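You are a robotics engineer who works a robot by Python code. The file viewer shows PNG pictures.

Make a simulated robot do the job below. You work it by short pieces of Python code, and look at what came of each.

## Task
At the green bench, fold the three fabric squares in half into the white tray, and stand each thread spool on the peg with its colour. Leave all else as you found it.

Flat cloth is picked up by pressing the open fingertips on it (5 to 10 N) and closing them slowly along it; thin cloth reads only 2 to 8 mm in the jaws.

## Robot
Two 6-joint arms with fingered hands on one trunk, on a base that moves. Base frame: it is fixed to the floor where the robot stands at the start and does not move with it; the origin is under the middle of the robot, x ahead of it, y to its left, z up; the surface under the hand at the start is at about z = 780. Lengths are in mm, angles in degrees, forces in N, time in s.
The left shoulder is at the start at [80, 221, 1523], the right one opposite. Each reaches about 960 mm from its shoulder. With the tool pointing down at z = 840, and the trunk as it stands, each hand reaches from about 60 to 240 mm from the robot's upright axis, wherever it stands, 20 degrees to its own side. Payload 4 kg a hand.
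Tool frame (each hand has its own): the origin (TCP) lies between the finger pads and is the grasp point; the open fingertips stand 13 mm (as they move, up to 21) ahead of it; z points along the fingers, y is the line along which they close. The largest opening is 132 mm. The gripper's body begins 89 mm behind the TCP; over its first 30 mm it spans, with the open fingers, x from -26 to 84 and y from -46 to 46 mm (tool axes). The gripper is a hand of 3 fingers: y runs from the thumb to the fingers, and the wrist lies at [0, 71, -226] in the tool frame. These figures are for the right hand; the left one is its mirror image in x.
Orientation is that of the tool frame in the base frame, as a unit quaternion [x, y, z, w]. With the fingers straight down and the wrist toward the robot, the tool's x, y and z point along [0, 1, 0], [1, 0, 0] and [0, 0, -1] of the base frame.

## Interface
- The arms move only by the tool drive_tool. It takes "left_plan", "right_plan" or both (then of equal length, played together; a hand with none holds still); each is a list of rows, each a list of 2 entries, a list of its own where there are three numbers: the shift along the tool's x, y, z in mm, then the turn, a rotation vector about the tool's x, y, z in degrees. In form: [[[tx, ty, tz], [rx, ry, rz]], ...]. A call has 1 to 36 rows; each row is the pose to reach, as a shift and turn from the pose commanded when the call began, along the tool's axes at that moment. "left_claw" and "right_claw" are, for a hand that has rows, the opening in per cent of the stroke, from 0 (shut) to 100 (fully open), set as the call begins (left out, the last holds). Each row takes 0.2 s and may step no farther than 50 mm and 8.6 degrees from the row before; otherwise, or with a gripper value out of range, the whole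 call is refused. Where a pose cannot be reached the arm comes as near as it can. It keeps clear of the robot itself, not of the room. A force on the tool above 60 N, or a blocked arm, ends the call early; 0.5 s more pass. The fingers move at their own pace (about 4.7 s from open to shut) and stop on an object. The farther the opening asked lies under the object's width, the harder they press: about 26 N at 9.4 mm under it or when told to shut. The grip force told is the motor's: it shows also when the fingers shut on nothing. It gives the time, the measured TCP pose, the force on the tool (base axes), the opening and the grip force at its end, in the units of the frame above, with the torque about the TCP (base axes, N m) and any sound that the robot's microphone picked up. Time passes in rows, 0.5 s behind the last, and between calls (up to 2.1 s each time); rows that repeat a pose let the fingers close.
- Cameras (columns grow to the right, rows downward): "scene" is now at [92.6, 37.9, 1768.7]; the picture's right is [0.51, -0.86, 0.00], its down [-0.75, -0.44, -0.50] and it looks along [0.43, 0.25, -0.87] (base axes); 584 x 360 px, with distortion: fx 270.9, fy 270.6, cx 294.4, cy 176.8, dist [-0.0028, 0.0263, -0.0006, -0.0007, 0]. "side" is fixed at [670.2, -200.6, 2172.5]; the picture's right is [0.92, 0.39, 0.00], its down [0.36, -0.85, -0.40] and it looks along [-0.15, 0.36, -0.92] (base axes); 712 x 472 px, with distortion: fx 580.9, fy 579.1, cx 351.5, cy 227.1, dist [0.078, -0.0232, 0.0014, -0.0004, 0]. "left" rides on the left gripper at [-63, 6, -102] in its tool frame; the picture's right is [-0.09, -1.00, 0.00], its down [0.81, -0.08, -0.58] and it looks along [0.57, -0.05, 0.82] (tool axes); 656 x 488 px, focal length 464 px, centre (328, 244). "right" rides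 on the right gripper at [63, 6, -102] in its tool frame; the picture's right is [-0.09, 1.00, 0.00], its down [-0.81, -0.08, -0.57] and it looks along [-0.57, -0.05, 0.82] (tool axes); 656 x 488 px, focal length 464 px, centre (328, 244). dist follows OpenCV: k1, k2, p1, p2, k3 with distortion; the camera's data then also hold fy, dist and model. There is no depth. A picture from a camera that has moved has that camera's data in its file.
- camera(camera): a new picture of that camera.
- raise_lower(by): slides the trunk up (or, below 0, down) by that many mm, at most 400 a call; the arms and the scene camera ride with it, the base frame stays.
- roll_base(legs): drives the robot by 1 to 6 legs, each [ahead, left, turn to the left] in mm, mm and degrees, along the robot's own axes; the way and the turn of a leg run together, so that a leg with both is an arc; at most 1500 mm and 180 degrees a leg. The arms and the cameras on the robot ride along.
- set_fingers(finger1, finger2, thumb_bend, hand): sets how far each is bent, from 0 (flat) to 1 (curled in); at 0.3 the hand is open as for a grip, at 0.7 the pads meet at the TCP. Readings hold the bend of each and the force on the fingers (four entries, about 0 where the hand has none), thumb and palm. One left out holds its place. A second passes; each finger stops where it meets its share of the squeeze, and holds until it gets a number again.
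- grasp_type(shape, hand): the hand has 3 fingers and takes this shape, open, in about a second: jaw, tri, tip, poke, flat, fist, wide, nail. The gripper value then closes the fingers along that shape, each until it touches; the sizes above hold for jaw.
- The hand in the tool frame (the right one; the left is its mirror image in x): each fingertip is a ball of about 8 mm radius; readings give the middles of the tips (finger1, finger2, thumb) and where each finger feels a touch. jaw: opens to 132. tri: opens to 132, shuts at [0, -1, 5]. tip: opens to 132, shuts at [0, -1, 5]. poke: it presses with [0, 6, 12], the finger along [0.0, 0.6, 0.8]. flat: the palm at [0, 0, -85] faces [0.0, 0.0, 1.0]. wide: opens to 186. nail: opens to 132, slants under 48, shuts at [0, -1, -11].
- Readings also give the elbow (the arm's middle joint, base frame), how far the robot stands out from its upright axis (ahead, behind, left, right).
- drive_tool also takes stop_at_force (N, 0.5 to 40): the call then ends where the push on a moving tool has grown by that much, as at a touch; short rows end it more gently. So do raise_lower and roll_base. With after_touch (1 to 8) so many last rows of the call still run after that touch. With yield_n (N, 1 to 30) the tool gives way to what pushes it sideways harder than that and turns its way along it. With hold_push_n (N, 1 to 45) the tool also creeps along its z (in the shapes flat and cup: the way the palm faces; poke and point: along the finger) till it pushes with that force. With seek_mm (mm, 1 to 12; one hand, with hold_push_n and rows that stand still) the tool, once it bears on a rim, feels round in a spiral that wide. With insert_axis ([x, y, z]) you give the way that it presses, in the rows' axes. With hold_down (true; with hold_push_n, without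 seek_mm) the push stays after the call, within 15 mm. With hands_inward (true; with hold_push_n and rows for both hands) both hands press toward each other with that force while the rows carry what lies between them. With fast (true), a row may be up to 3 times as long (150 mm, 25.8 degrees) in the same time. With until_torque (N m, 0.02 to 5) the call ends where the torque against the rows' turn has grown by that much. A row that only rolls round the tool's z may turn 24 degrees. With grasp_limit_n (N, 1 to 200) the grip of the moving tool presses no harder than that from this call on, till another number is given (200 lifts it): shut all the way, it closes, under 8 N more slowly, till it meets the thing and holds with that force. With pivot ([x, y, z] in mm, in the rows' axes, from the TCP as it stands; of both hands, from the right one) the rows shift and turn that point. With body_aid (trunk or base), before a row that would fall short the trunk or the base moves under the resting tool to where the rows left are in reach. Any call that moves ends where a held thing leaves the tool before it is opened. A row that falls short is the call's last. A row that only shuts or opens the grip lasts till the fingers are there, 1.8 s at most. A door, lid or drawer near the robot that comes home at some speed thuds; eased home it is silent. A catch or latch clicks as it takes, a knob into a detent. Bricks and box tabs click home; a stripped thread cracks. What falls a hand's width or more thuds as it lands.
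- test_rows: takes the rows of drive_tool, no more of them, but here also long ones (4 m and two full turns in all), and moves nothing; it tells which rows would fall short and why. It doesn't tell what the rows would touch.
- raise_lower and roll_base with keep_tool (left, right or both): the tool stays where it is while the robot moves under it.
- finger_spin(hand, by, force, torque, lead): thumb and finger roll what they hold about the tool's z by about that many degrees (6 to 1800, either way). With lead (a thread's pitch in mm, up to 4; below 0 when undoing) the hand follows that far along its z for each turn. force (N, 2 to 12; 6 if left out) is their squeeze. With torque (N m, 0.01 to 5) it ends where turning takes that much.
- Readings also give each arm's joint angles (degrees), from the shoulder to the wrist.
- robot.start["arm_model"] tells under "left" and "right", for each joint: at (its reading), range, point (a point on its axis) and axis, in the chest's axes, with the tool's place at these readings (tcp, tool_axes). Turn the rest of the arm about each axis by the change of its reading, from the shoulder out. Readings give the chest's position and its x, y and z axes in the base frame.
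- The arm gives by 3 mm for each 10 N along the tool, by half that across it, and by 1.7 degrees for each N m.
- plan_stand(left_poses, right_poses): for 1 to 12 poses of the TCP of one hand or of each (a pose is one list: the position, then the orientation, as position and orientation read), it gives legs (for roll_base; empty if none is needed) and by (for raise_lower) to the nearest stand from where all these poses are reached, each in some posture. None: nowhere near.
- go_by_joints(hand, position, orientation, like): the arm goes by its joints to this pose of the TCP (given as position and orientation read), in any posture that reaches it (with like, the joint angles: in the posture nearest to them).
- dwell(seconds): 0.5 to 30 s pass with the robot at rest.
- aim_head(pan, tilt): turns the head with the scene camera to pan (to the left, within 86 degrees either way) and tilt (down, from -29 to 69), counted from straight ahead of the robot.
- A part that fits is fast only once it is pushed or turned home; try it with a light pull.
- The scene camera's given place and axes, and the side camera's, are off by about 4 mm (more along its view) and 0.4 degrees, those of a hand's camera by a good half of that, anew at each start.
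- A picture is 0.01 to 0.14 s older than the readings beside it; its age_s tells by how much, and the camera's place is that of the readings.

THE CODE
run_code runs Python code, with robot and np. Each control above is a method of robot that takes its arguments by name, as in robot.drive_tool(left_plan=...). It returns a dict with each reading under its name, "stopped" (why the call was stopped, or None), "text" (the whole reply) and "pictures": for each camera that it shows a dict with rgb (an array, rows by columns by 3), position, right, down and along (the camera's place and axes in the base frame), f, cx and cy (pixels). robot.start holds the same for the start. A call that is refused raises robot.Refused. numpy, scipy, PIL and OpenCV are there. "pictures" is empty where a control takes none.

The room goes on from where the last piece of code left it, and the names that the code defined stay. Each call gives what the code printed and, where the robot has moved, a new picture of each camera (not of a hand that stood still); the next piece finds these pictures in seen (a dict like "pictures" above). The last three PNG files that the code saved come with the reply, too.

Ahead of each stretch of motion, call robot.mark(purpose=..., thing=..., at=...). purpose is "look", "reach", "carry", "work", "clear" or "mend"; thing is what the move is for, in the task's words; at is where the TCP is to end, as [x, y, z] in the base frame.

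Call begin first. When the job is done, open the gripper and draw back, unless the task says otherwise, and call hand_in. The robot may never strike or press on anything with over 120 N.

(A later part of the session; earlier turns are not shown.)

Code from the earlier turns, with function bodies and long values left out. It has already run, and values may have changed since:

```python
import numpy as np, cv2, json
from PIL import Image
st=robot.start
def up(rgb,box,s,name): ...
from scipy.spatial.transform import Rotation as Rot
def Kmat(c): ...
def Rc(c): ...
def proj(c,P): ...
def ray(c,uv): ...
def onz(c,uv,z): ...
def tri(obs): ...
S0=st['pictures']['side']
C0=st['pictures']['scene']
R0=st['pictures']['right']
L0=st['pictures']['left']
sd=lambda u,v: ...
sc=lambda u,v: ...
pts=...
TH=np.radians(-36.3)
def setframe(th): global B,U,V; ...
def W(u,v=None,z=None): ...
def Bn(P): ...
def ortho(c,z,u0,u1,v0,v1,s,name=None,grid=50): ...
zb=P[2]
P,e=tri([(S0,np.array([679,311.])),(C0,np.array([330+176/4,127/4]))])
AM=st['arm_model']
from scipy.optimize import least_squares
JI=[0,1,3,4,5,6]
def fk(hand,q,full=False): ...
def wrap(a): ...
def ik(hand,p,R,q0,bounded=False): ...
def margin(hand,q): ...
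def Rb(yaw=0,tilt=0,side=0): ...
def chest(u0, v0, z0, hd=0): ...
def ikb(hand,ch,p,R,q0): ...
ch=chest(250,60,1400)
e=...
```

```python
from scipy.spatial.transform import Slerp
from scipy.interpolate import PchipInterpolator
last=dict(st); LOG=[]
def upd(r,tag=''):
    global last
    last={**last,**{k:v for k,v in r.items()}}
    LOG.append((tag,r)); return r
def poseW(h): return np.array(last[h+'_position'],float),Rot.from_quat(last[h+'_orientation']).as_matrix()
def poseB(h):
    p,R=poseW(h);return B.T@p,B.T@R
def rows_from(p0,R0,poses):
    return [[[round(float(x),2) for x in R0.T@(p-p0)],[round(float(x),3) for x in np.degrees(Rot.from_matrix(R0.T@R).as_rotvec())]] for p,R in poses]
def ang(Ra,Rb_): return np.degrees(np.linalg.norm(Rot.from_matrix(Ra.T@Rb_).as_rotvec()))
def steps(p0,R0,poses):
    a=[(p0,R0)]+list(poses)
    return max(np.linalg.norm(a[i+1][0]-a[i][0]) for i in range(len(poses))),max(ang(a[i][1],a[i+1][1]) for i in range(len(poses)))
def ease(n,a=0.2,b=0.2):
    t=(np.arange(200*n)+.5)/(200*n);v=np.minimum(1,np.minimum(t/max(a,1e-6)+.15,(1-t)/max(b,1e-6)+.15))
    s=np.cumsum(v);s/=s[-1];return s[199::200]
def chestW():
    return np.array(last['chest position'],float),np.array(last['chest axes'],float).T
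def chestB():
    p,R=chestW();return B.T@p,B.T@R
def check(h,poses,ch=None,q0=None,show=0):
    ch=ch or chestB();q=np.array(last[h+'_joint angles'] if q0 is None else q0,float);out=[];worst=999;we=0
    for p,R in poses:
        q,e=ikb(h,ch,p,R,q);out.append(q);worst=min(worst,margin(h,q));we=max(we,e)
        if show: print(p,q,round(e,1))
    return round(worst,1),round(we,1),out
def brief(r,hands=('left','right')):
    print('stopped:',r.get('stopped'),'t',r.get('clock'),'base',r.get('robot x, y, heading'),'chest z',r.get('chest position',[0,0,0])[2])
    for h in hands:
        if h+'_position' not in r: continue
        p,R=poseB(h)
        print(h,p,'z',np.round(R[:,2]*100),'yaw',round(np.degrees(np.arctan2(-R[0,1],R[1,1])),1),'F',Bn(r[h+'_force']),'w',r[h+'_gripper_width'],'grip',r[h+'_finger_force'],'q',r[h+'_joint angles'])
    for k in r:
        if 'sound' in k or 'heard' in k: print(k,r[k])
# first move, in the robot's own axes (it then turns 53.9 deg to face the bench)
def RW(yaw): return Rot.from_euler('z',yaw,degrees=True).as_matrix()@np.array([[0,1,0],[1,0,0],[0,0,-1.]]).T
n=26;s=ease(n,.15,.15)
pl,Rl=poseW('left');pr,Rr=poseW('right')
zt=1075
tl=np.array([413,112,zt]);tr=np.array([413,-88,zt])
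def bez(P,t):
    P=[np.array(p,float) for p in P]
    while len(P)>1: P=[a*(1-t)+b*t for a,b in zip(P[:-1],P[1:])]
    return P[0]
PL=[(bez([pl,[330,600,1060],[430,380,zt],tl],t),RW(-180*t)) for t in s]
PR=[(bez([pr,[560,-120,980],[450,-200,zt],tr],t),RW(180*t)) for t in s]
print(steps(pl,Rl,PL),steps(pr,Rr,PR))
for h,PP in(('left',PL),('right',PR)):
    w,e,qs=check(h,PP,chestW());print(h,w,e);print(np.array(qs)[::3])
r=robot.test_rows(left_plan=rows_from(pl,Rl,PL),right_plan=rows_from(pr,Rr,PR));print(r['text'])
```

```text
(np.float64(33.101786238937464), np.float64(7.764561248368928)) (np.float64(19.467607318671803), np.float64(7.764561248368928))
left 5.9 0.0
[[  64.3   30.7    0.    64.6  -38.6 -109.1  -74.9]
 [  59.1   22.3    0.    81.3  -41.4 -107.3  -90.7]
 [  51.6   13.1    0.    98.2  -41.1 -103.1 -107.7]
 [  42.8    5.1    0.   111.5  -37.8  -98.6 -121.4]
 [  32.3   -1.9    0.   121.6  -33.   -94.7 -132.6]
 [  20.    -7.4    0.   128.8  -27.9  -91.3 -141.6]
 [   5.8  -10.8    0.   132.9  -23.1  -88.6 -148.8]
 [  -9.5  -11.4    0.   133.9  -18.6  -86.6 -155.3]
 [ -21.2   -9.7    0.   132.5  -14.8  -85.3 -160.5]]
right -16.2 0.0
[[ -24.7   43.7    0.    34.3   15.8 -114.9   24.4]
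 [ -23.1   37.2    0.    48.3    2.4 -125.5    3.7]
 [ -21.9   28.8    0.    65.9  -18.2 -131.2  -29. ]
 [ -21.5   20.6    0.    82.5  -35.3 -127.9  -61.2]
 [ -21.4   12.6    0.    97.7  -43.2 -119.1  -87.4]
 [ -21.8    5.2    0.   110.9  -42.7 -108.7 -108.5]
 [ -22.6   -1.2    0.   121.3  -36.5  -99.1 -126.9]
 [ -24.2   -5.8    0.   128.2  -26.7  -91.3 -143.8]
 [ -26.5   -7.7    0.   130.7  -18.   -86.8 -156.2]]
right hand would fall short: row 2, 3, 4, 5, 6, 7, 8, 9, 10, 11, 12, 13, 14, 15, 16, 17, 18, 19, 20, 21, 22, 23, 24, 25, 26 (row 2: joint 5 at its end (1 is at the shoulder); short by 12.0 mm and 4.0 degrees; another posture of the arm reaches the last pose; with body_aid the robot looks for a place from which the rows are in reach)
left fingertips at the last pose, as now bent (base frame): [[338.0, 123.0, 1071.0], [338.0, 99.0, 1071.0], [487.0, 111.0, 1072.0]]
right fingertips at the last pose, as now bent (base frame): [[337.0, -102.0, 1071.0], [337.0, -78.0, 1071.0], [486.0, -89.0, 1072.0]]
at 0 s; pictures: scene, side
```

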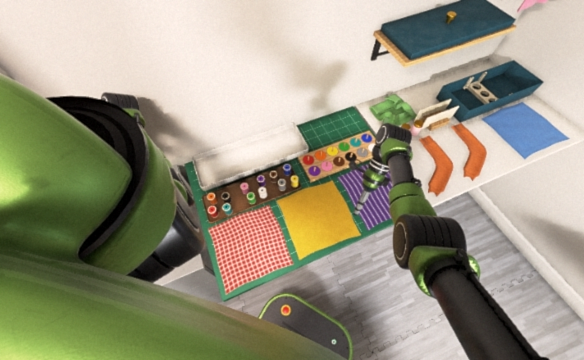

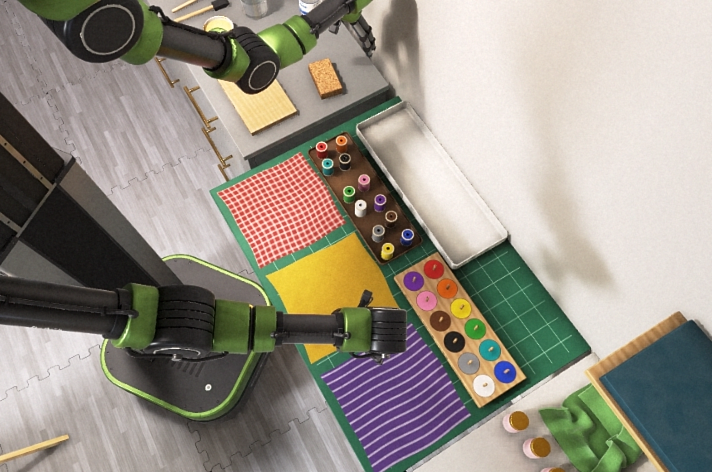

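```python
def jpath(h,q0,q1,s,ch):
    out=[]
    for t in s:
        p,R=fk(h,np.array(q0)*(1-t)+np.array(q1)*t);out.append((ch[0]+ch[1]@p,ch[1]@R))
    return out
ch=chestW()
q1r,e=ikb('right',ch,tr,RW(180),[-26,-8,0,130,-18,-86,-156]);print(q1r,e)
n=26;s=ease(n,.12,.12)
PR=jpath('right',last['right_joint angles'],q1r,s,ch)
PL=[(bez([pl,[330,600,1060],[430,380,zt],tl],t),RW(-180*t)) for t in s]
print(steps(pl,Rl,PL),steps(pr,Rr,PR))
for (p,R),(p2,R2) in list(zip(PL,PR))[::2]: print(p,Bn(p),p+R@[0,71,-226],'|',p2,p2+R2@[0,71,-226],np.round(R2[:,2],2))
r=robot.test_rows(left_plan=rows_from(pl,Rl,PL),right_plan=rows_from(pr,Rr,PR));print(r['text'])
```

```text
[ -26.9   -7.8    0.   130.8  -16.9  -86.3 -157.7] 1.3711348714287681e-13
(np.float64(32.615225407094314), np.float64(7.58028747322403)) (np.float64(22.677843428662), np.float64(8.423555389043386))
[256.4 735.  988.9] [-225.9  744.9  988.9] [ 327.4  732.  1214.9] | [565.6  39.6 942.7] [ 632.7   35.9 1169.9] [ 0.  0. -1.]
[ 271.9  705.8 1002.4] [-196.2  730.5 1002.4] [ 340.7  688.4 1228.4] | [574.3  55.1 940. ] [ 622.7   32.8 1170.8] [ 0.1  0.2 -1. ]
[ 292.1  665.5 1017.7] [-156.1  709.9 1017.7] [ 354.   630.7 1243.7] | [578.3  72.4 943. ] [ 607.5   27.6 1173.7] [ 0.1  0.3 -0.9]
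[ 312.4  622.1 1030.7] [-114.1  686.8 1030.7] [ 363.   572.4 1256.7] | [574.   85.4 951.1] [ 589.9   21.1 1178.5] [ 0.2  0.5 -0.9]
[ 332.2  575.7 1041.8] [ -70.8  660.9 1041.8] [ 368.   514.4 1267.8] | [562.   92.6 962. ] [ 569.8   13.3 1185.1] [ 0.1  0.6 -0.8]
[ 351.   526.3 1050.9] [ -26.5  632.  1050.9] [ 369.6  457.8 1276.9] | [543.7  92.9 974. ] [ 547.5    4.3 1193.6] [ 0.1  0.6 -0.8]
[ 368.3  474.1 1058.2] [  18.3  600.  1058.2] [ 368.3  403.1 1284.2] | [521.2  85.9 985.6] [ 523.    -5.8 1203.9] [-0.   0.7 -0.8]
[ 383.6  419.1 1064.1] [  63.   564.7 1064.1] [ 365.1  350.6 1290.1] | [497.   71.4 996.4] [ 496.6  -17.2 1216.1] [-0.1  0.6 -0.8]
[ 396.4  361.6 1068.4] [ 107.3  525.7 1068.4] [ 360.6  300.3 1294.4] | [ 473.4   49.6 1006.8] [ 468.2  -29.6 1230. ] [-0.1  0.6 -0.8]
[ 406.3  301.6 1071.6] [ 150.6  483.  1071.6] [ 355.6  251.8 1297.6] | [ 452.3   21.4 1018.1] [ 438.2  -43.1 1245.7] [-0.2  0.5 -0.9]
[ 412.6  239.2 1073.6] [ 192.5  436.3 1073.6] [ 350.7  204.4 1299.6] | [ 435.1  -12.3 1032.2] [ 406.7  -57.5 1263. ] [-0.1  0.3 -0.9]
[ 414.9  174.5 1074.7] [ 232.4  385.5 1074.7] [ 346.1  157.1 1300.7] | [ 422.   -50.1 1051.1] [ 373.9  -72.9 1281.9] [-0.1  0.2 -1. ]
[ 413.6  122.5 1075. ] [ 262.   342.7 1075. ] [ 342.7  119.6 1301. ] | [ 414.3  -81.6 1070.5] [ 347.3  -85.4 1297.7] [-0.  0. -1.]
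every row is in reach
left fingertips at the last pose, as now bent (base frame): [[338.0, 123.0, 1071.0], [338.0, 99.0, 1071.0], [487.0, 111.0, 1072.0]]
right fingertips at the last pose, as now bent (base frame): [[337.0, -102.0, 1071.0], [337.0, -78.0, 1071.0], [486.0, -89.0, 1072.0]]
at 0 s; pictures: scene, side
```

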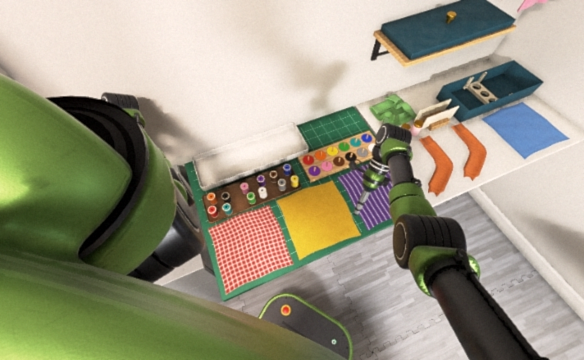

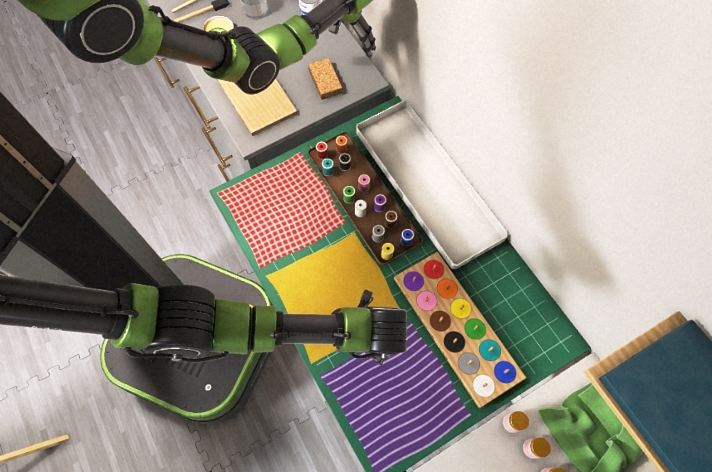

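```python
robot.mark(purpose='reach',thing='red checked fabric square',at=[float(x) for x in tl])
r=upd(robot.drive_tool(left_plan=rows_from(pl,Rl,PL),right_plan=rows_from(pr,Rr,PR),left_claw=40,right_claw=40),'in');brief(r);print(r['text'])
if not r['stopped']:
    x,y,hd=r['robot x, y, heading']
    goal=W(15,0,0)
    d=Rot.from_euler('z',-hd,degrees=True).apply(goal-np.array([x,y,0]))
    robot.mark(purpose='reach',thing='red checked fabric square',at=[float(x) for x in W(-97,413,zt)])
    r=upd(robot.roll_base(legs=[[float(d[0]),float(d[1]),53.9-hd]]),'turn');brief(r);print(r['text'])
```

```text
stopped: None t 6.7 base [-1.0, -1.3, -0.0] chest z 1523.1
left [ 267.2  332.1 1075.6] z [  -0.    0. -100.] yaw 126.3 F [-0.1 -0.4 -0.1] w 52.8 grip 0.0 q [-23.3, -9.7, 0.0, 132.7, -15.1, -85.5, -160.7]
right [ 385.3  170.1 1076.1] z [  -0.   -0. -100.] yaw 126.3 F [-0.2  0.3  0.2] w 53.1 grip 0.0 q [-26.7, -8.2, 0.0, 131.5, -16.7, -86.6, -157.9]
clock: 6.7
left_position: [411.6, 110.9, 1075.6]
left_orientation: [0.708, -0.706, -0.001, -0.002]
left_force: [-0.3, -0.3, -0.1]
left_ft_torque: [0.06, -0.05, 0.01]
left_gripper_width: 52.8
left_finger_force: 0.0
left_shape: jaw
left_bend: [0.54, 0.54, 0.54]
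left_finger forces: [0.1, 0.1, 0.0, 0.0, 0.0, 0.0]
left_fingertips: [[-12.8, 33.9, 4.9], [12.5, 33.4, 4.6], [0.1, -35.1, 3.9]]
left_joint angles: [-23.3, -9.7, 0.0, 132.7, -15.1, -85.5, -160.7]
left_elbow: [57.0, 231.0, 1147.0]
right_position: [411.5, -89.6, 1076.1]
right_orientation: [0.708, -0.706, -0.002, 0.001]
right_force: [0.0, 0.4, 0.2]
right_ft_torque: [-0.07, -0.01, -0.01]
right_gripper_width: 53.1
right_finger_force: 0.0
right_shape: jaw
right_bend: [0.54, 0.54, 0.54]
right_finger forces: [0.0, 0.1, 0.0, 0.0, 0.1, 0.0]
right_fingertips: [[11.8, 33.7, 5.4], [-11.5, 34.1, 5.3], [0.0, -34.8, 4.2]]
right_joint angles: [-26.7, -8.2, 0.0, 131.5, -16.7, -86.6, -157.9]
right_elbow: [66.0, -228.0, 1147.0]
left joints allow a turn about the tool's z of: [10.0, -60.0]
right joints allow a turn about the tool's z of: [50.0, -10.0]
trunk travel left (down, up): [-776.0, 64.0]
robot x, y, heading: [-1.0, -1.3, -0.0]
stands out: [480.0, 290.0, 320.0, 320.0]
chest position: [1.9, 0.1, 1523.1]
chest axes: [[1.0, 0.0, -0.0012], [0.0, 1.0, -0.0001], [0.0012, 0.0001, 1.0]]
head pan, tilt: [30.4, 59.8]
stopped: None t 9.6 base [10.3, -0.5, 53.3] chest z 1523.1
left [ -94.3  419.6 1075.9] z [  -1.    0. -100.] yaw 179.6 F [ 0.3  0.1 -0.2] w 52.8 grip 0.1 q [-23.2, -9.7, 0.0, 132.7, -15.0, -85.5, -160.8]
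right [ 106.5  417.8 1076.2] z [  -0.   -0. -100.] yaw 179.6 F [ 0.   0.  -0.3] w 53.1 grip 0.0 q [-26.7, -8.2, 0.0, 131.5, -16.7, -86.6, -157.9]
clock: 9.6
left_position: [171.0, 394.6, 1075.9]
left_orientation: [0.95, -0.313, -0.003, -0.002]
left_force: [0.3, -0.1, -0.2]
left_ft_torque: [0.02, 0.05, 0.0]
left_gripper_width: 52.8
left_finger_force: 0.1
left_shape: jaw
left_bend: [0.54, 0.54, 0.54]
left_finger forces: [0.0, 0.0, 0.1, 0.0, 0.1, 0.0]
left_fingertips: [[-12.8, 33.9, 4.9], [12.5, 33.4, 4.6], [0.1, -35.1, 3.9]]
left_joint angles: [-23.2, -9.7, 0.0, 132.7, -15.0, -85.5, -160.8]
left_elbow: [-137.0, 181.0, 1147.0]
right_position: [332.2, 274.8, 1076.2]
right_orientation: [0.95, -0.313, -0.001, 0.001]
right_force: [0.0, 0.0, -0.3]
right_ft_torque: [-0.01, -0.01, -0.01]
right_gripper_width: 53.1
right_finger_force: 0.0
right_shape: jaw
right_bend: [0.54, 0.54, 0.54]
right_finger forces: [0.0, 0.1, 0.0, 0.0, 0.0, 0.0]
right_fingertips: [[11.8, 33.7, 5.4], [-11.5, 34.1, 5.3], [0.0, -34.8, 4.2]]
right_joint angles: [-26.7, -8.2, 0.0, 131.5, -16.7, -86.6, -157.9]
right_elbow: [237.0, -85.0, 1147.0]
trunk travel left (down, up): [-776.0, 64.0]
robot x, y, heading: [10.3, -0.5, 53.3]
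stands out: [480.0, 290.0, 310.0, 320.0]
chest position: [16.1, -0.8, 1523.1]
chest axes: [[0.596, 0.803, -0.0011], [-0.803, 0.596, 0.0005], [0.001, 0.0006, 1.0]]
head pan, tilt: [30.4, 59.8]
at 10 s; pictures: scene, right, left, side
```

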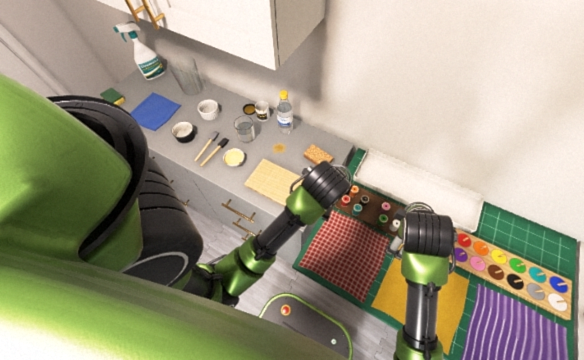

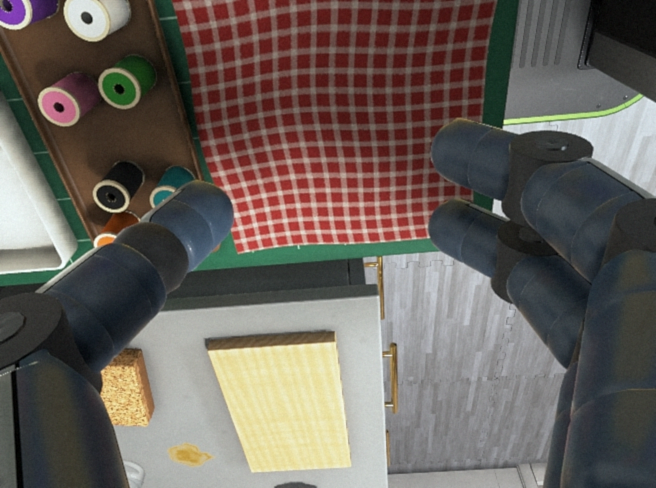

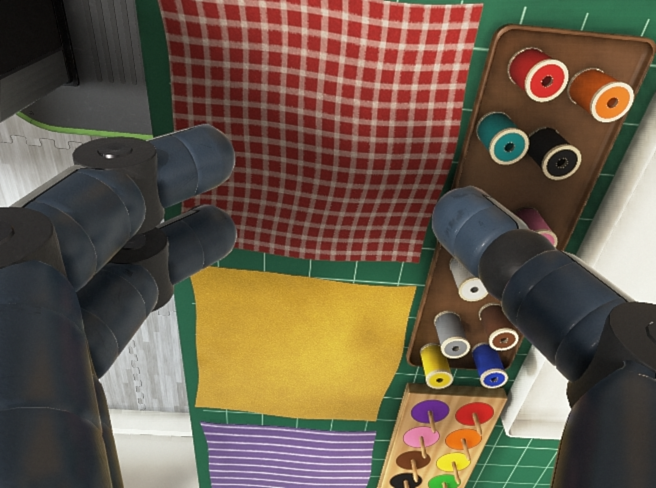

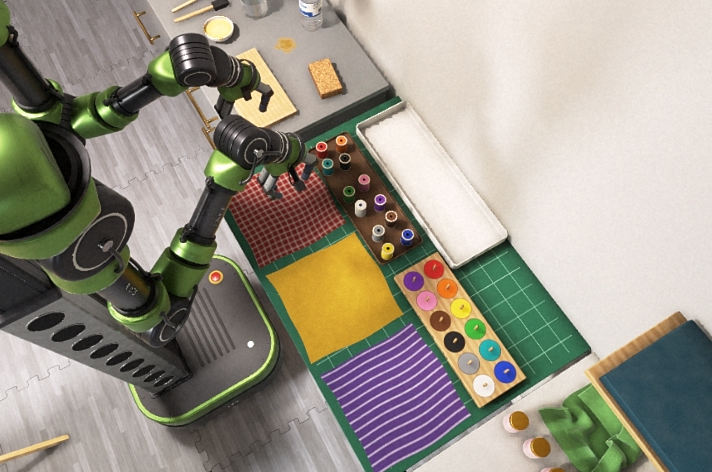

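```python
PICS={'S0':S0,'C0':C0,'R0':R0,'L0':L0}
def keep(tag,src=None):
    src=src or seen
    for k,n in(('side','S'),('scene','C'),('right','R'),('left','L')):
        if k in src: PICS[n+tag]=src[k]
keep('1')
def onv(c,uv,v):
    d=Bn(ray(c,uv));o=Bn(c['position']);t=(v-o[1])/d[:,1];return o+d*t[:,None]
print('cupboard back bottom',onv(PICS['C1'],[(324,20)],870))
zc=onv(PICS['C1'],[(324,20)],870)[0,2]
print('cupboard front bottom',Bn(onz(PICS['C1'],[(276,69)],zc)))
ortho(PICS['L1'],781,-180,420,230,900,1.7,'a.png');ortho(PICS['R1'],781,-180,420,230,900,1.7,'b.png');ortho(PICS['S1'],781,-180,720,230,900,1.5,'c.png');
```

```text
cupboard back bottom [[-359.4  870.  1287.9]]
cupboard front bottom [[-368.3  603.9 1287.9]]
at 10 s; pictures: a.png, b.png, c.png
```

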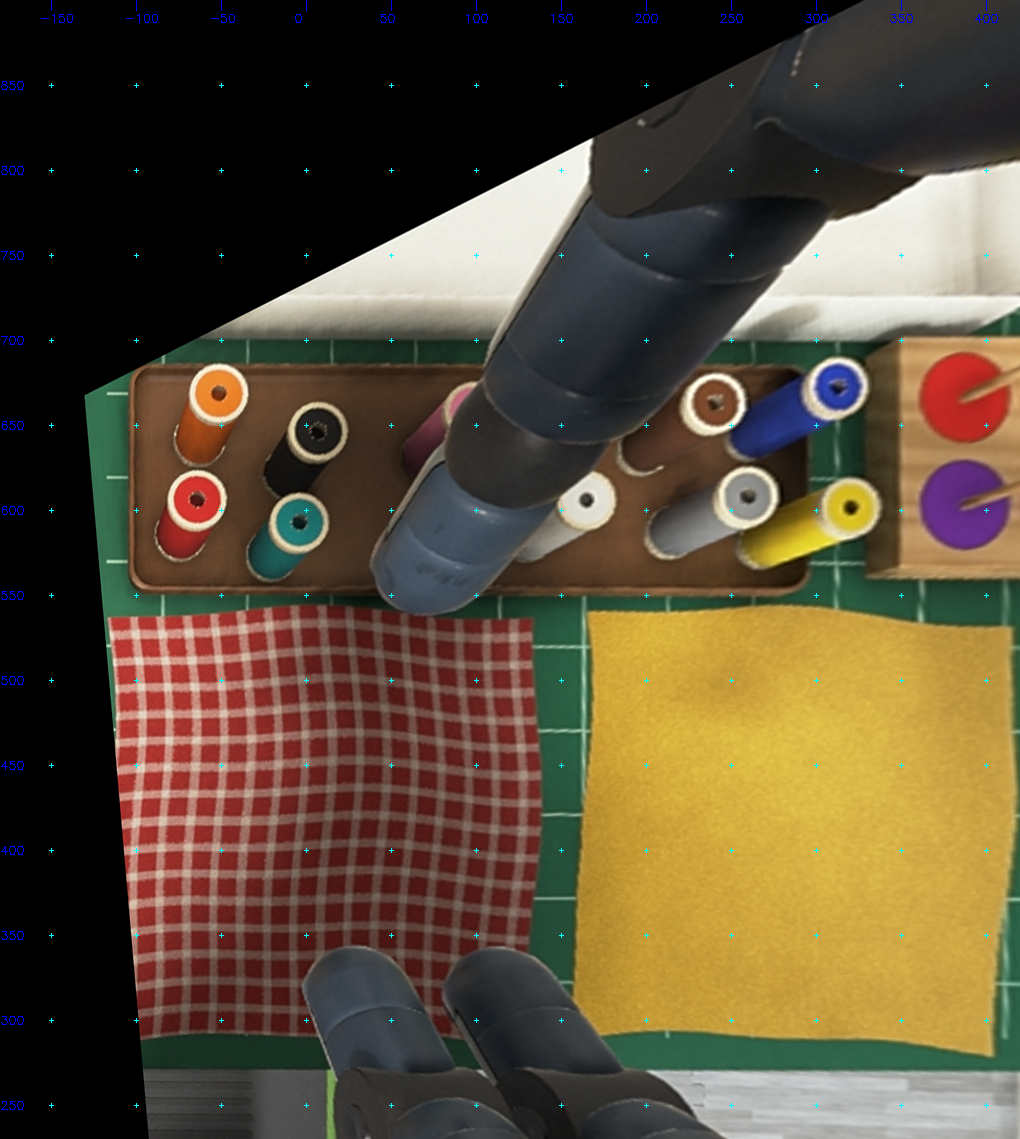

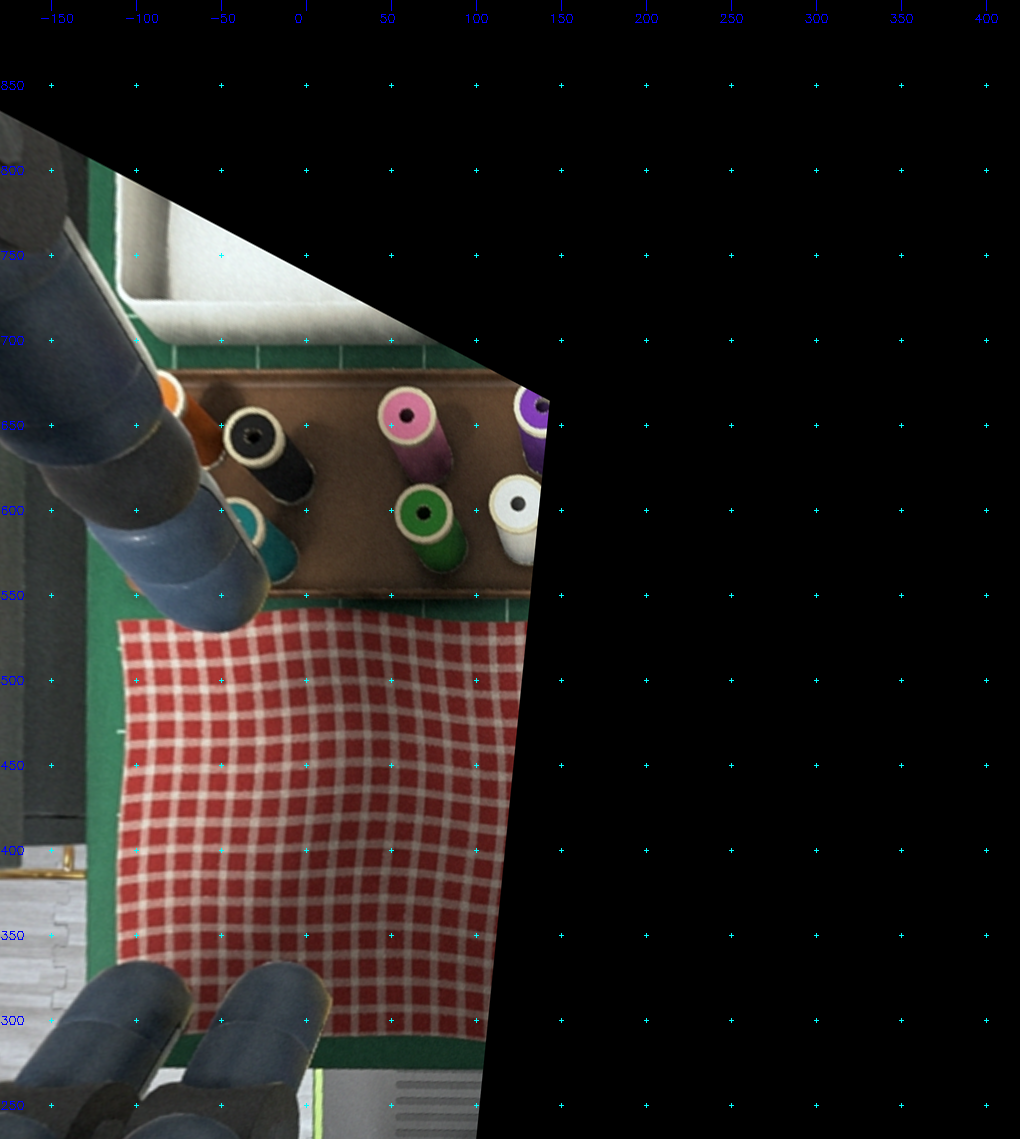

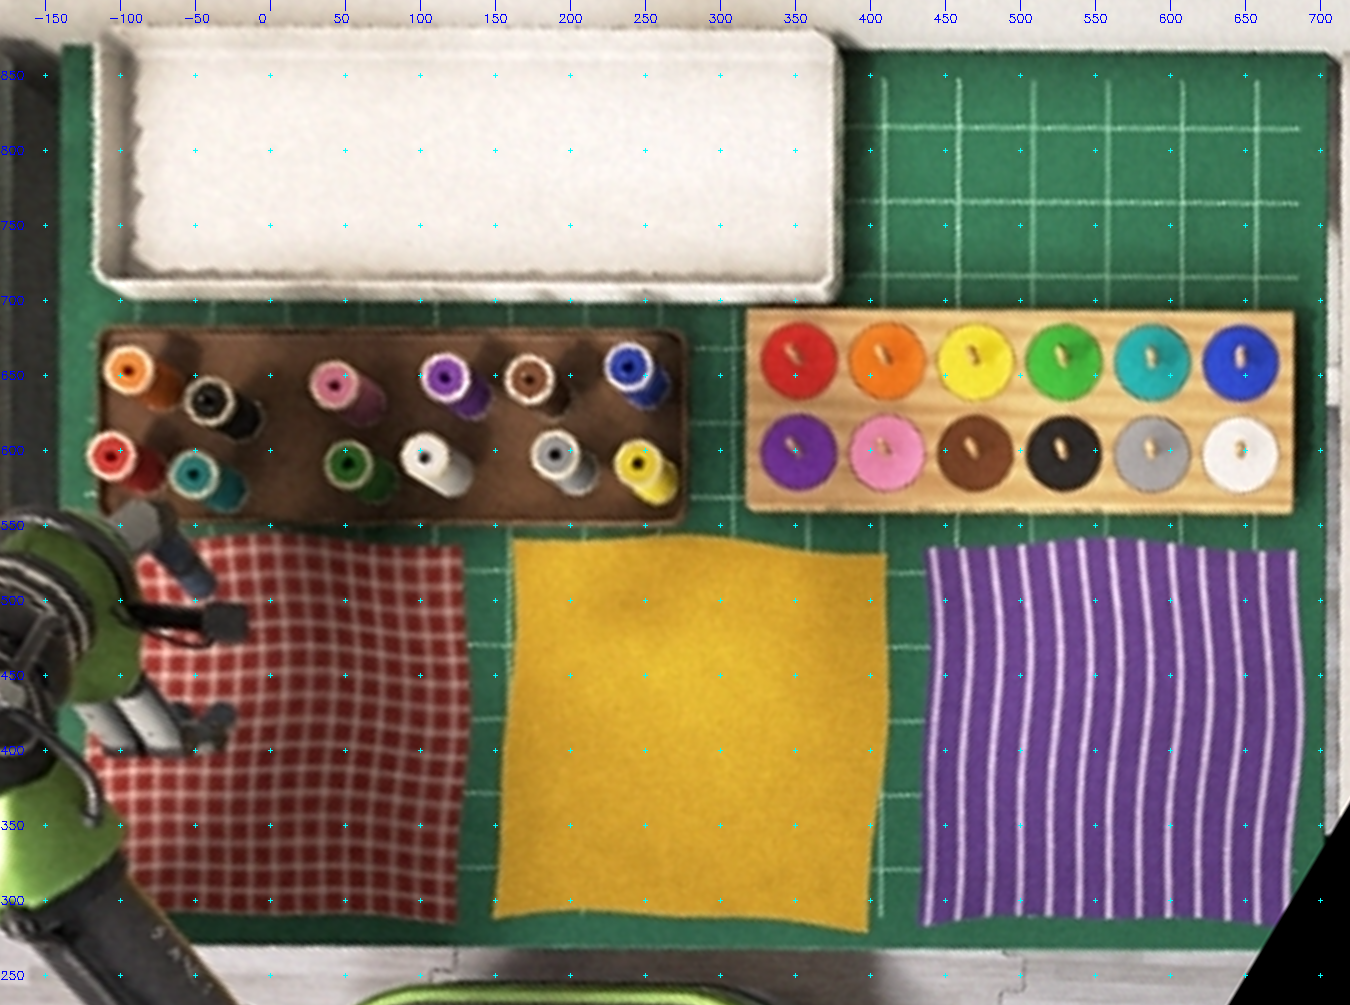

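```python
robot.mark(purpose='reach',thing='red checked fabric square',at=[float(x) for x in W(-90,415,876)])
r=upd(robot.raise_lower(by=-200),'lower');brief(r)
robot.mark(purpose='look',thing='green bench',at=[float(x) for x in last['right_position']])
r=upd(robot.aim_head(pan=-5,tilt=58),'head');brief(r)
```

```text
stopped: None t 12.5 base [10.3, -0.5, 53.3] chest z 1322.8
left [-94.6 420.3 876.7] z [  -1.    0. -100.] yaw 179.6 F [0. 0. 0.] w 52.8 grip 0.0 q [-23.2, -9.5, 0.0, 132.8, -15.0, -85.7, -160.8]
right [105.7 417.3 876.6] z [  -0.   -0. -100.] yaw 179.6 F [-0.2 -0.1  0. ] w 53.1 grip 0.0 q [-26.8, -8.2, 0.0, 131.6, -16.7, -86.9, -157.9]
stopped: None t 13.9 base [10.3, -0.5, 53.3] chest z 1323.1
left [-95.1 419.6 876.1] z [  -1.    0. -100.] yaw 179.6 F [ 0.2 -0.3  0.3] w 52.8 grip 0.2 q [-23.2, -9.6, 0.0, 132.7, -15.0, -85.6, -160.8]
right [105.8 417.2 876.1] z [  -0.   -0. -100.] yaw 179.6 F [-0.4 -0.2  0.1] w 53.1 grip 0.1 q [-26.8, -8.2, 0.0, 131.5, -16.7, -86.6, -157.8]
at 14 s; pictures: scene, right, left, side
```

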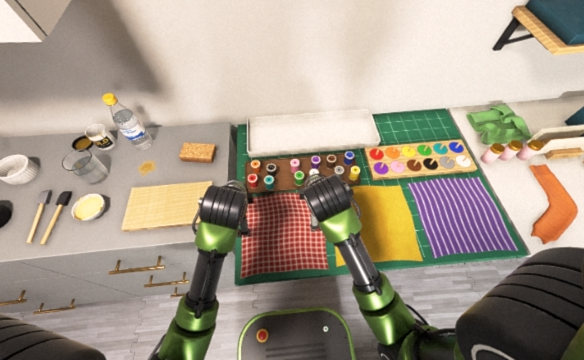

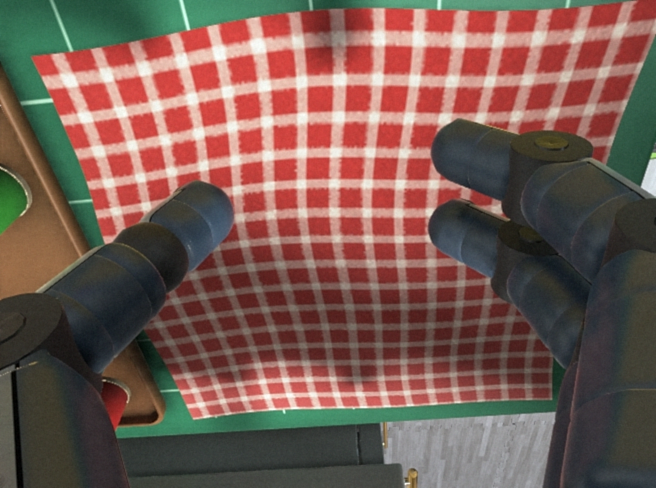

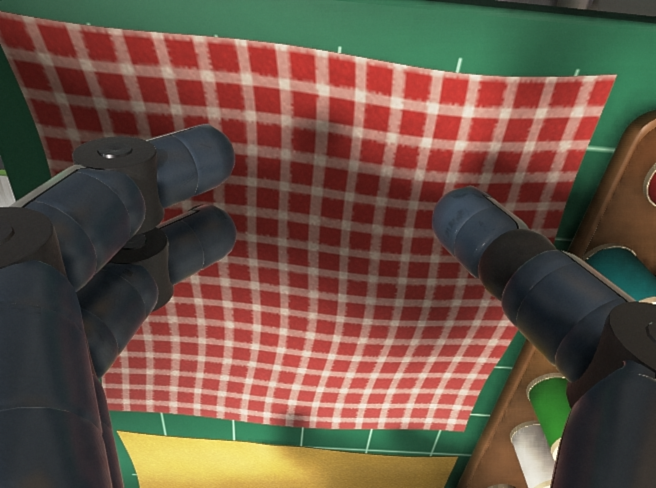

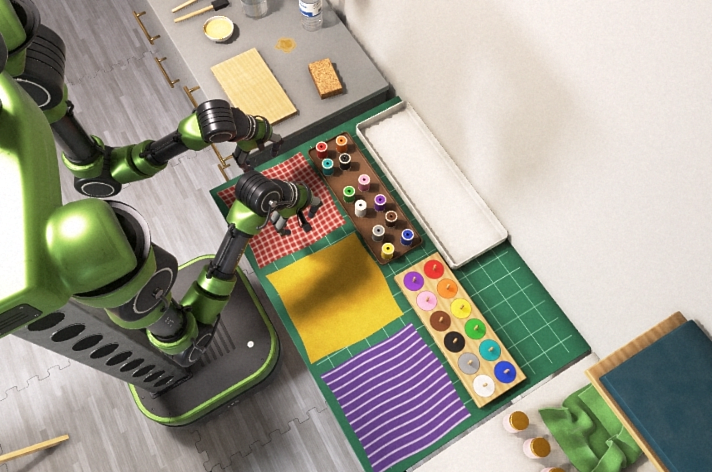

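```python
keep('2')
L2,R2=PICS['L2'],PICS['R2']
P,e=tri([(L2,np.array([616,75.])),(R2,np.array([192,418.]))]);print('far left',Bn(P),e)
P,e=tri([(L2,np.array([465,431.])),(R2,np.array([32,56.]))]);print('far right',Bn(P),e)
a=ortho(L2,781,-140,160,260,560,2.5,'a.png');b=ortho(R2,781,-140,160,260,560,2.5,'b.png')
Image.fromarray(np.hstack([np.array(Image.open('a.png')),np.array(Image.open('b.png'))])).save('a.png')
ortho(PICS['C2'],781,-180,720,230,920,1.5,'b.png');
for h,u in(('left',-70),('right',120)):
    PP=[(np.array(p,float),Rb(180,t)) for p,t in [((u-14,413,793),0),((u-14,413,980),0),((u,600,990),10),((u,820,960),20),((u,840,890),20),((u,730,815),10)]]
    print(check(h,PP,show=1)[:2])
```

```text
far left [-115.9  539.1  776.2] [array([-3.1, -0.6]), array([-1.6,  0.9])]
far right [134.7 537.5 779.2] [array([-2.5, -1.4]), array([-5.1,  1. ])]
[-84. 413. 793.] [ -24.9  -14.2    0.   121.8  -16.8  -71.3 -154.4] 0.0
[-84. 413. 980.] [ -24.8    2.1    0.   142.1  -16.5 -106.4 -164.8] 0.0
[-70. 600. 990.] [ -17.9   19.2    0.   116.3  -13.9  -87.2 -167.1] 0.0
[-70. 820. 960.] [ -12.4   40.2    0.    70.5  -14.   -52.3 -164.7] 0.0
[-70. 840. 890.] [ -12.    42.2    0.    55.2  -17.1  -39.3 -160.2] 0.0
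[-70. 730. 815.] [ -13.7   27.5    0.    71.4  -13.9  -50.7 -161.8] 0.0
(np.float64(4.9), np.float64(0.0))
[106. 413. 793.] [ -27.3  -13.     0.   120.9  -17.8  -72.1 -153.2] 0.0
[106. 413. 980.] [ -27.4    3.2    0.   140.8  -17.7 -106.6 -164. ] 0.0
[120. 600. 990.] [ -16.5   19.1    0.   116.6  -12.3  -87.  -169. ] 0.0
[120. 820. 960.] [ -11.7   40.2    0.    70.5  -12.4  -52.  -166.8] 0.0
[120. 840. 890.] [ -11.3   42.2    0.    55.2  -15.1  -38.9 -162.8] 0.0
[120. 730. 815.] [ -12.8   27.4    0.    71.6  -12.3  -50.5 -164.2] 0.0
(np.float64(3.0), np.float64(0.0))
at 14 s; pictures: a.png, b.png
```

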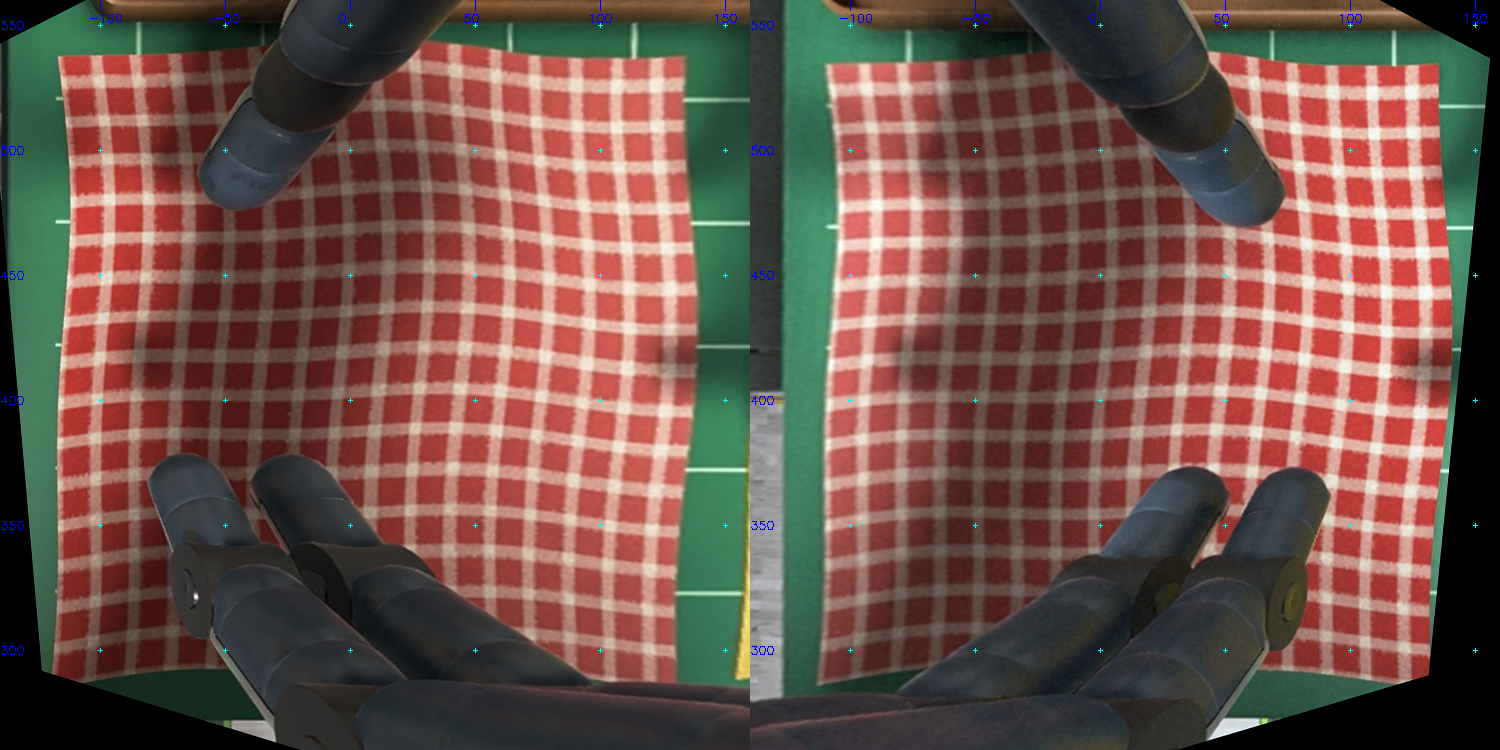

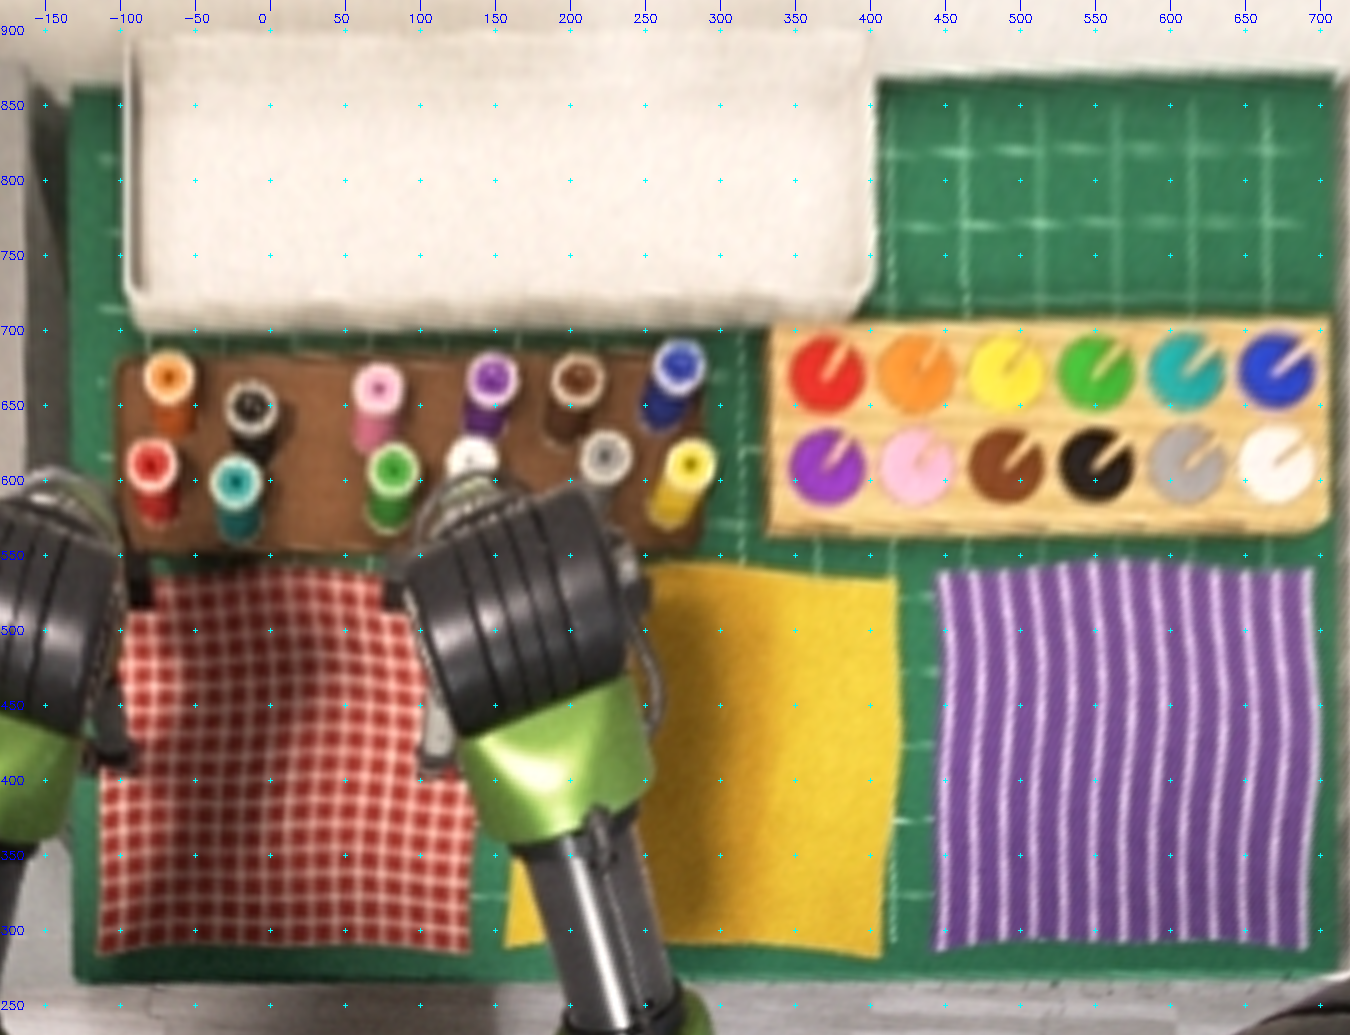

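```python
def drive(tag,L=None,R=None,lc=None,rc=None,base=None,**kw):
    a={}
    for h,PP,c in(('left',L,lc),('right',R,rc)):
        if PP is None: continue
        p0,R0=(base or {}).get(h) or poseB(h)
        sp,sa=steps(p0,R0,PP); assert sp<=50 and sa<=8.6,(h,sp,sa)
        a[h+'_plan']=rows_from(p0,R0,PP)
        if c is not None: a[h+'_claw']=c
    return upd(robot.drive_tool(**a,**kw),tag)
def still(n): return [[[0,0,0],[0,0,0]]]*n
def line(h,p1,R1,n,a=.3,b=.3):
    p0,R0=poseB(h);sl=Slerp([0,1],Rot.from_matrix([R0,R1]))
    return [(p0+(np.array(p1,float)-p0)*t,sl(min(1,t)).as_matrix()) for t in ease(n,a,b)]
def mark(purpose,thing,pb): robot.mark(purpose=purpose,thing=thing,at=[round(float(x),1) for x in W(pb)])
RD=Rb(180,0)
mark('reach','red checked fabric square',(108,411,793))
r=drive('down',line('left',(-83,412.5,798),RD,6,.2,.5),line('right',(108,411,798),RD,6,.2,.5));brief(r)
r=upd(robot.drive_tool(left_plan=still(5),right_plan=still(5),hold_push_n=7),'press');brief(r);print(r['text'])
```

```text
stopped: None t 15.6 base [10.3, -0.5, 53.3] chest z 1323.1
left [-82.7 412.3 797.7] z [   0.   -0. -100.] yaw -179.9 F [0.9 0.1 0.2] w 52.8 grip 0.1 q [-25.8, -14.2, 0.0, 122.9, -17.4, -72.6, -153.8]
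right [108.1 411.4 798.1] z [   0.    0. -100.] yaw -179.9 F [-0.3  0.2  0.3] w 53.1 grip 0.0 q [-26.9, -13.8, 0.0, 122.6, -17.5, -72.5, -153.9]
stopped: None t 17.3 base [10.3, -0.5, 53.3] chest z 1323.2
left [-82.7 412.3 794.6] z [   0.   -0. -100.] yaw -179.9 F [-1.  -0.3  8.9] w 52.8 grip 0.1 q [-25.7, -14.2, 0.0, 122.2, -17.4, -72.0, -153.7]
right [107.7 411.5 794.5] z [   0.    0. -100.] yaw -179.8 F [ 1.4 -0.7  8.9] w 52.2 grip 0.1 q [-26.8, -13.7, 0.0, 121.8, -17.4, -71.9, -153.8]
clock: 17.3
left_position: [176.1, 381.9, 794.6]
left_orientation: [0.951, -0.309, 0.0, 0.001]
left_force: [-1.0, 0.4, 8.9]
left_mean force: [-0.4, -0.06, 5.74]
left_ft_torque: [-0.19, 0.18, -0.02]
left_gripper_width: 52.8
left_finger_force: 0.1
left_shape: jaw
left_bend: [0.54, 0.54, 0.54]
left_finger forces: [0.1, 0.0, 0.0, 0.1, 0.0, 0.1]
left_fingertips: [[-11.7, 34.5, 5.9], [11.8, 35.4, 5.3], [0.1, -35.1, 3.9]]
left_joint angles: [-25.7, -14.2, 0.0, 122.2, -17.4, -72.0, -153.7]
left_elbow: [-164.0, 169.0, 950.0]
right_position: [329.5, 269.0, 794.5]
right_orientation: [0.951, -0.308, 0.0, 0.0]
right_force: [0.7, -1.4, 8.9]
right_mean force: [0.21, -0.61, 5.53]
right_ft_torque: [-0.09, 0.04, 0.05]
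right_gripper_width: 52.2
right_finger_force: 0.1
right_shape: jaw
right_bend: [0.54, 0.54, 0.54]
right_finger forces: [0.1, 0.0, 0.0, 0.0, 0.1, 0.1]
right_fingertips: [[12.1, 34.7, 5.3], [-11.8, 35.4, 4.0], [0.5, -34.8, 4.2]]
right_joint angles: [-26.8, -13.7, 0.0, 121.8, -17.4, -71.9, -153.8]
right_elbow: [231.0, -120.0, 950.0]
left joints allow a turn about the tool's z of: [10.0, -70.0]
right joints allow a turn about the tool's z of: [70.0, -10.0]
trunk travel left (down, up): [-576.0, 264.0]
robot x, y, heading: [10.3, -0.5, 53.3]
stands out: [480.0, 290.0, 320.0, 320.0]
chest position: [14.6, -1.8, 1323.2]
chest axes: [[0.5961, 0.8029, 0.0001], [-0.8029, 0.5961, 0.0001], [0.0, -0.0001, 1.0]]
head pan, tilt: [-4.9, 57.9]
at 17 s; pictures: scene, right, left, side
```

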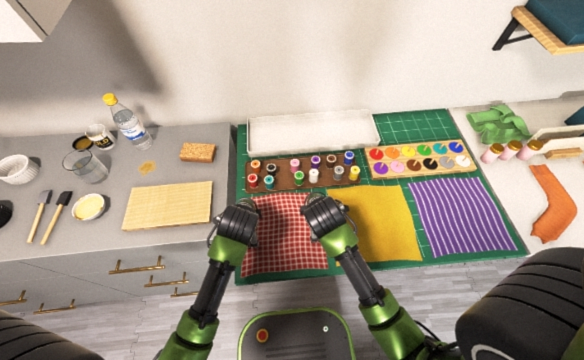

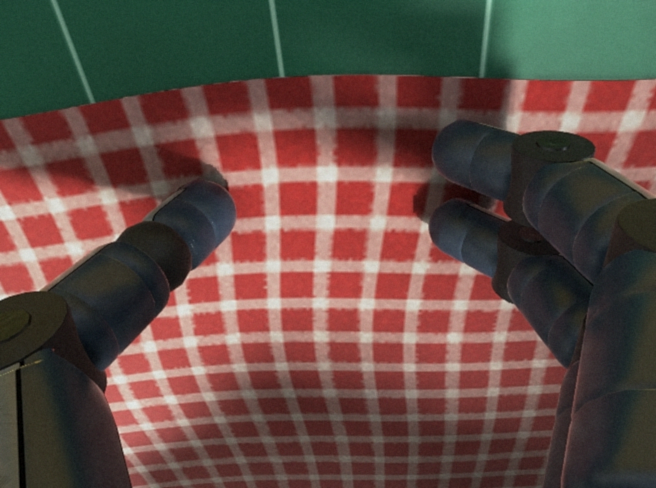

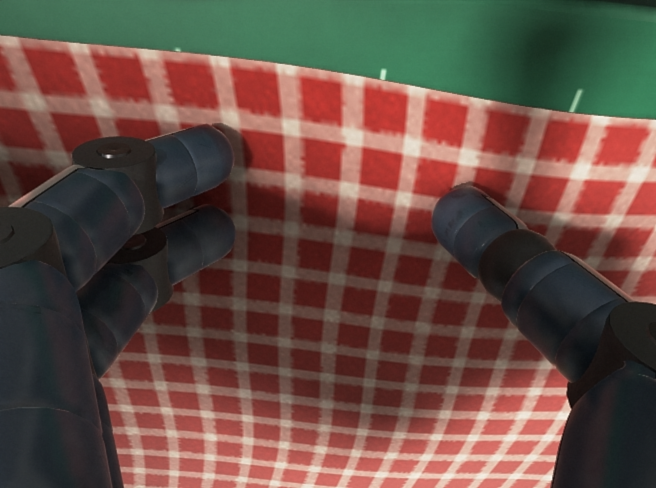

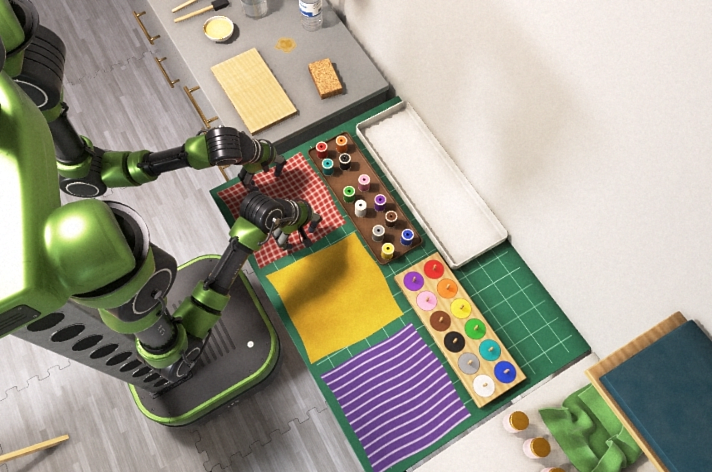

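```python
mark('work','red checked fabric square',(108,411,794))
r=upd(robot.drive_tool(left_plan=[[[0,0,0],[-0.8,0,0]]]*11,right_plan=[[[0,0,0],[-0.4,0,0]]]*11,left_claw=0,right_claw=0,hold_push_n=7),'pinch');brief(r);print(r['text'])
```

```text
stopped: None t 20.1 base [10.3, -0.4, 53.3] chest z 1323.0
left [-82.4 412.  792.8] z [   0.   -1. -100.] yaw 180.0 F [1.2 0.2 3. ] w 18.0 grip 26.2 q [-25.7, -14.1, 0.0, 122.0, -17.1, -72.3, -153.8]
right [107.7 411.5 792.1] z [  -0.   -1. -100.] yaw -179.8 F [-0.8 -0.1  0.9] w 13.2 grip 26.3 q [-26.7, -13.6, 0.0, 121.5, -17.0, -72.0, -154.0]
clock: 20.1
left_position: [176.2, 381.4, 792.8]
left_orientation: [0.951, -0.31, -0.001, 0.005]
left_force: [1.1, -0.5, 3.0]
left_mean force: [0.26, 0.25, 6.3]
left_ft_torque: [0.1, -0.02, 0.01]
left_gripper_width: 18.0
left_finger_force: 26.2
left_shape: jaw
left_bend: [0.73, 0.75, 0.62]
left_finger forces: [0.0, 0.0, 0.0, 0.0, 0.0, 0.1]
left_fingertips: [[-12.1, 5.2, -1.2], [12.1, -3.3, 0.1], [0.3, -14.3, -0.5]]
left_joint angles: [-25.7, -14.1, 0.0, 122.0, -17.1, -72.3, -153.8]
left_elbow: [-163.0, 169.0, 950.0]
right_position: [329.5, 269.0, 792.1]
right_orientation: [0.951, -0.308, -0.002, 0.004]
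right_force: [-0.7, 0.4, 0.9]
right_mean force: [-0.12, 0.15, 4.98]
right_ft_torque: [0.04, 0.02, 0.02]
right_gripper_width: 13.2
right_finger_force: 26.3
right_shape: jaw
right_bend: [0.73, 0.73, 0.66]
right_finger forces: [0.0, 0.0, 0.1, 0.1, 0.0, 0.0]
right_fingertips: [[11.6, 2.7, 2.2], [-11.7, 4.5, 1.6], [0.0, -7.8, -0.6]]
right_joint angles: [-26.7, -13.6, 0.0, 121.5, -17.0, -72.0, -154.0]
right_elbow: [231.0, -120.0, 950.0]
left joints allow a turn about the tool's z of: [10.0, -70.0]
right joints allow a turn about the tool's z of: [70.0, -10.0]
trunk travel left (down, up): [-576.0, 264.0]
robot x, y, heading: [10.3, -0.4, 53.3]
stands out: [470.0, 290.0, 320.0, 320.0]
chest position: [15.2, -0.8, 1323.0]
chest axes: [[0.5961, 0.8029, -0.0008], [-0.8029, 0.5961, 0.0], [0.0005, 0.0007, 1.0]]
head pan, tilt: [-4.9, 57.9]
at 20 s; pictures: scene, right, left, side
```

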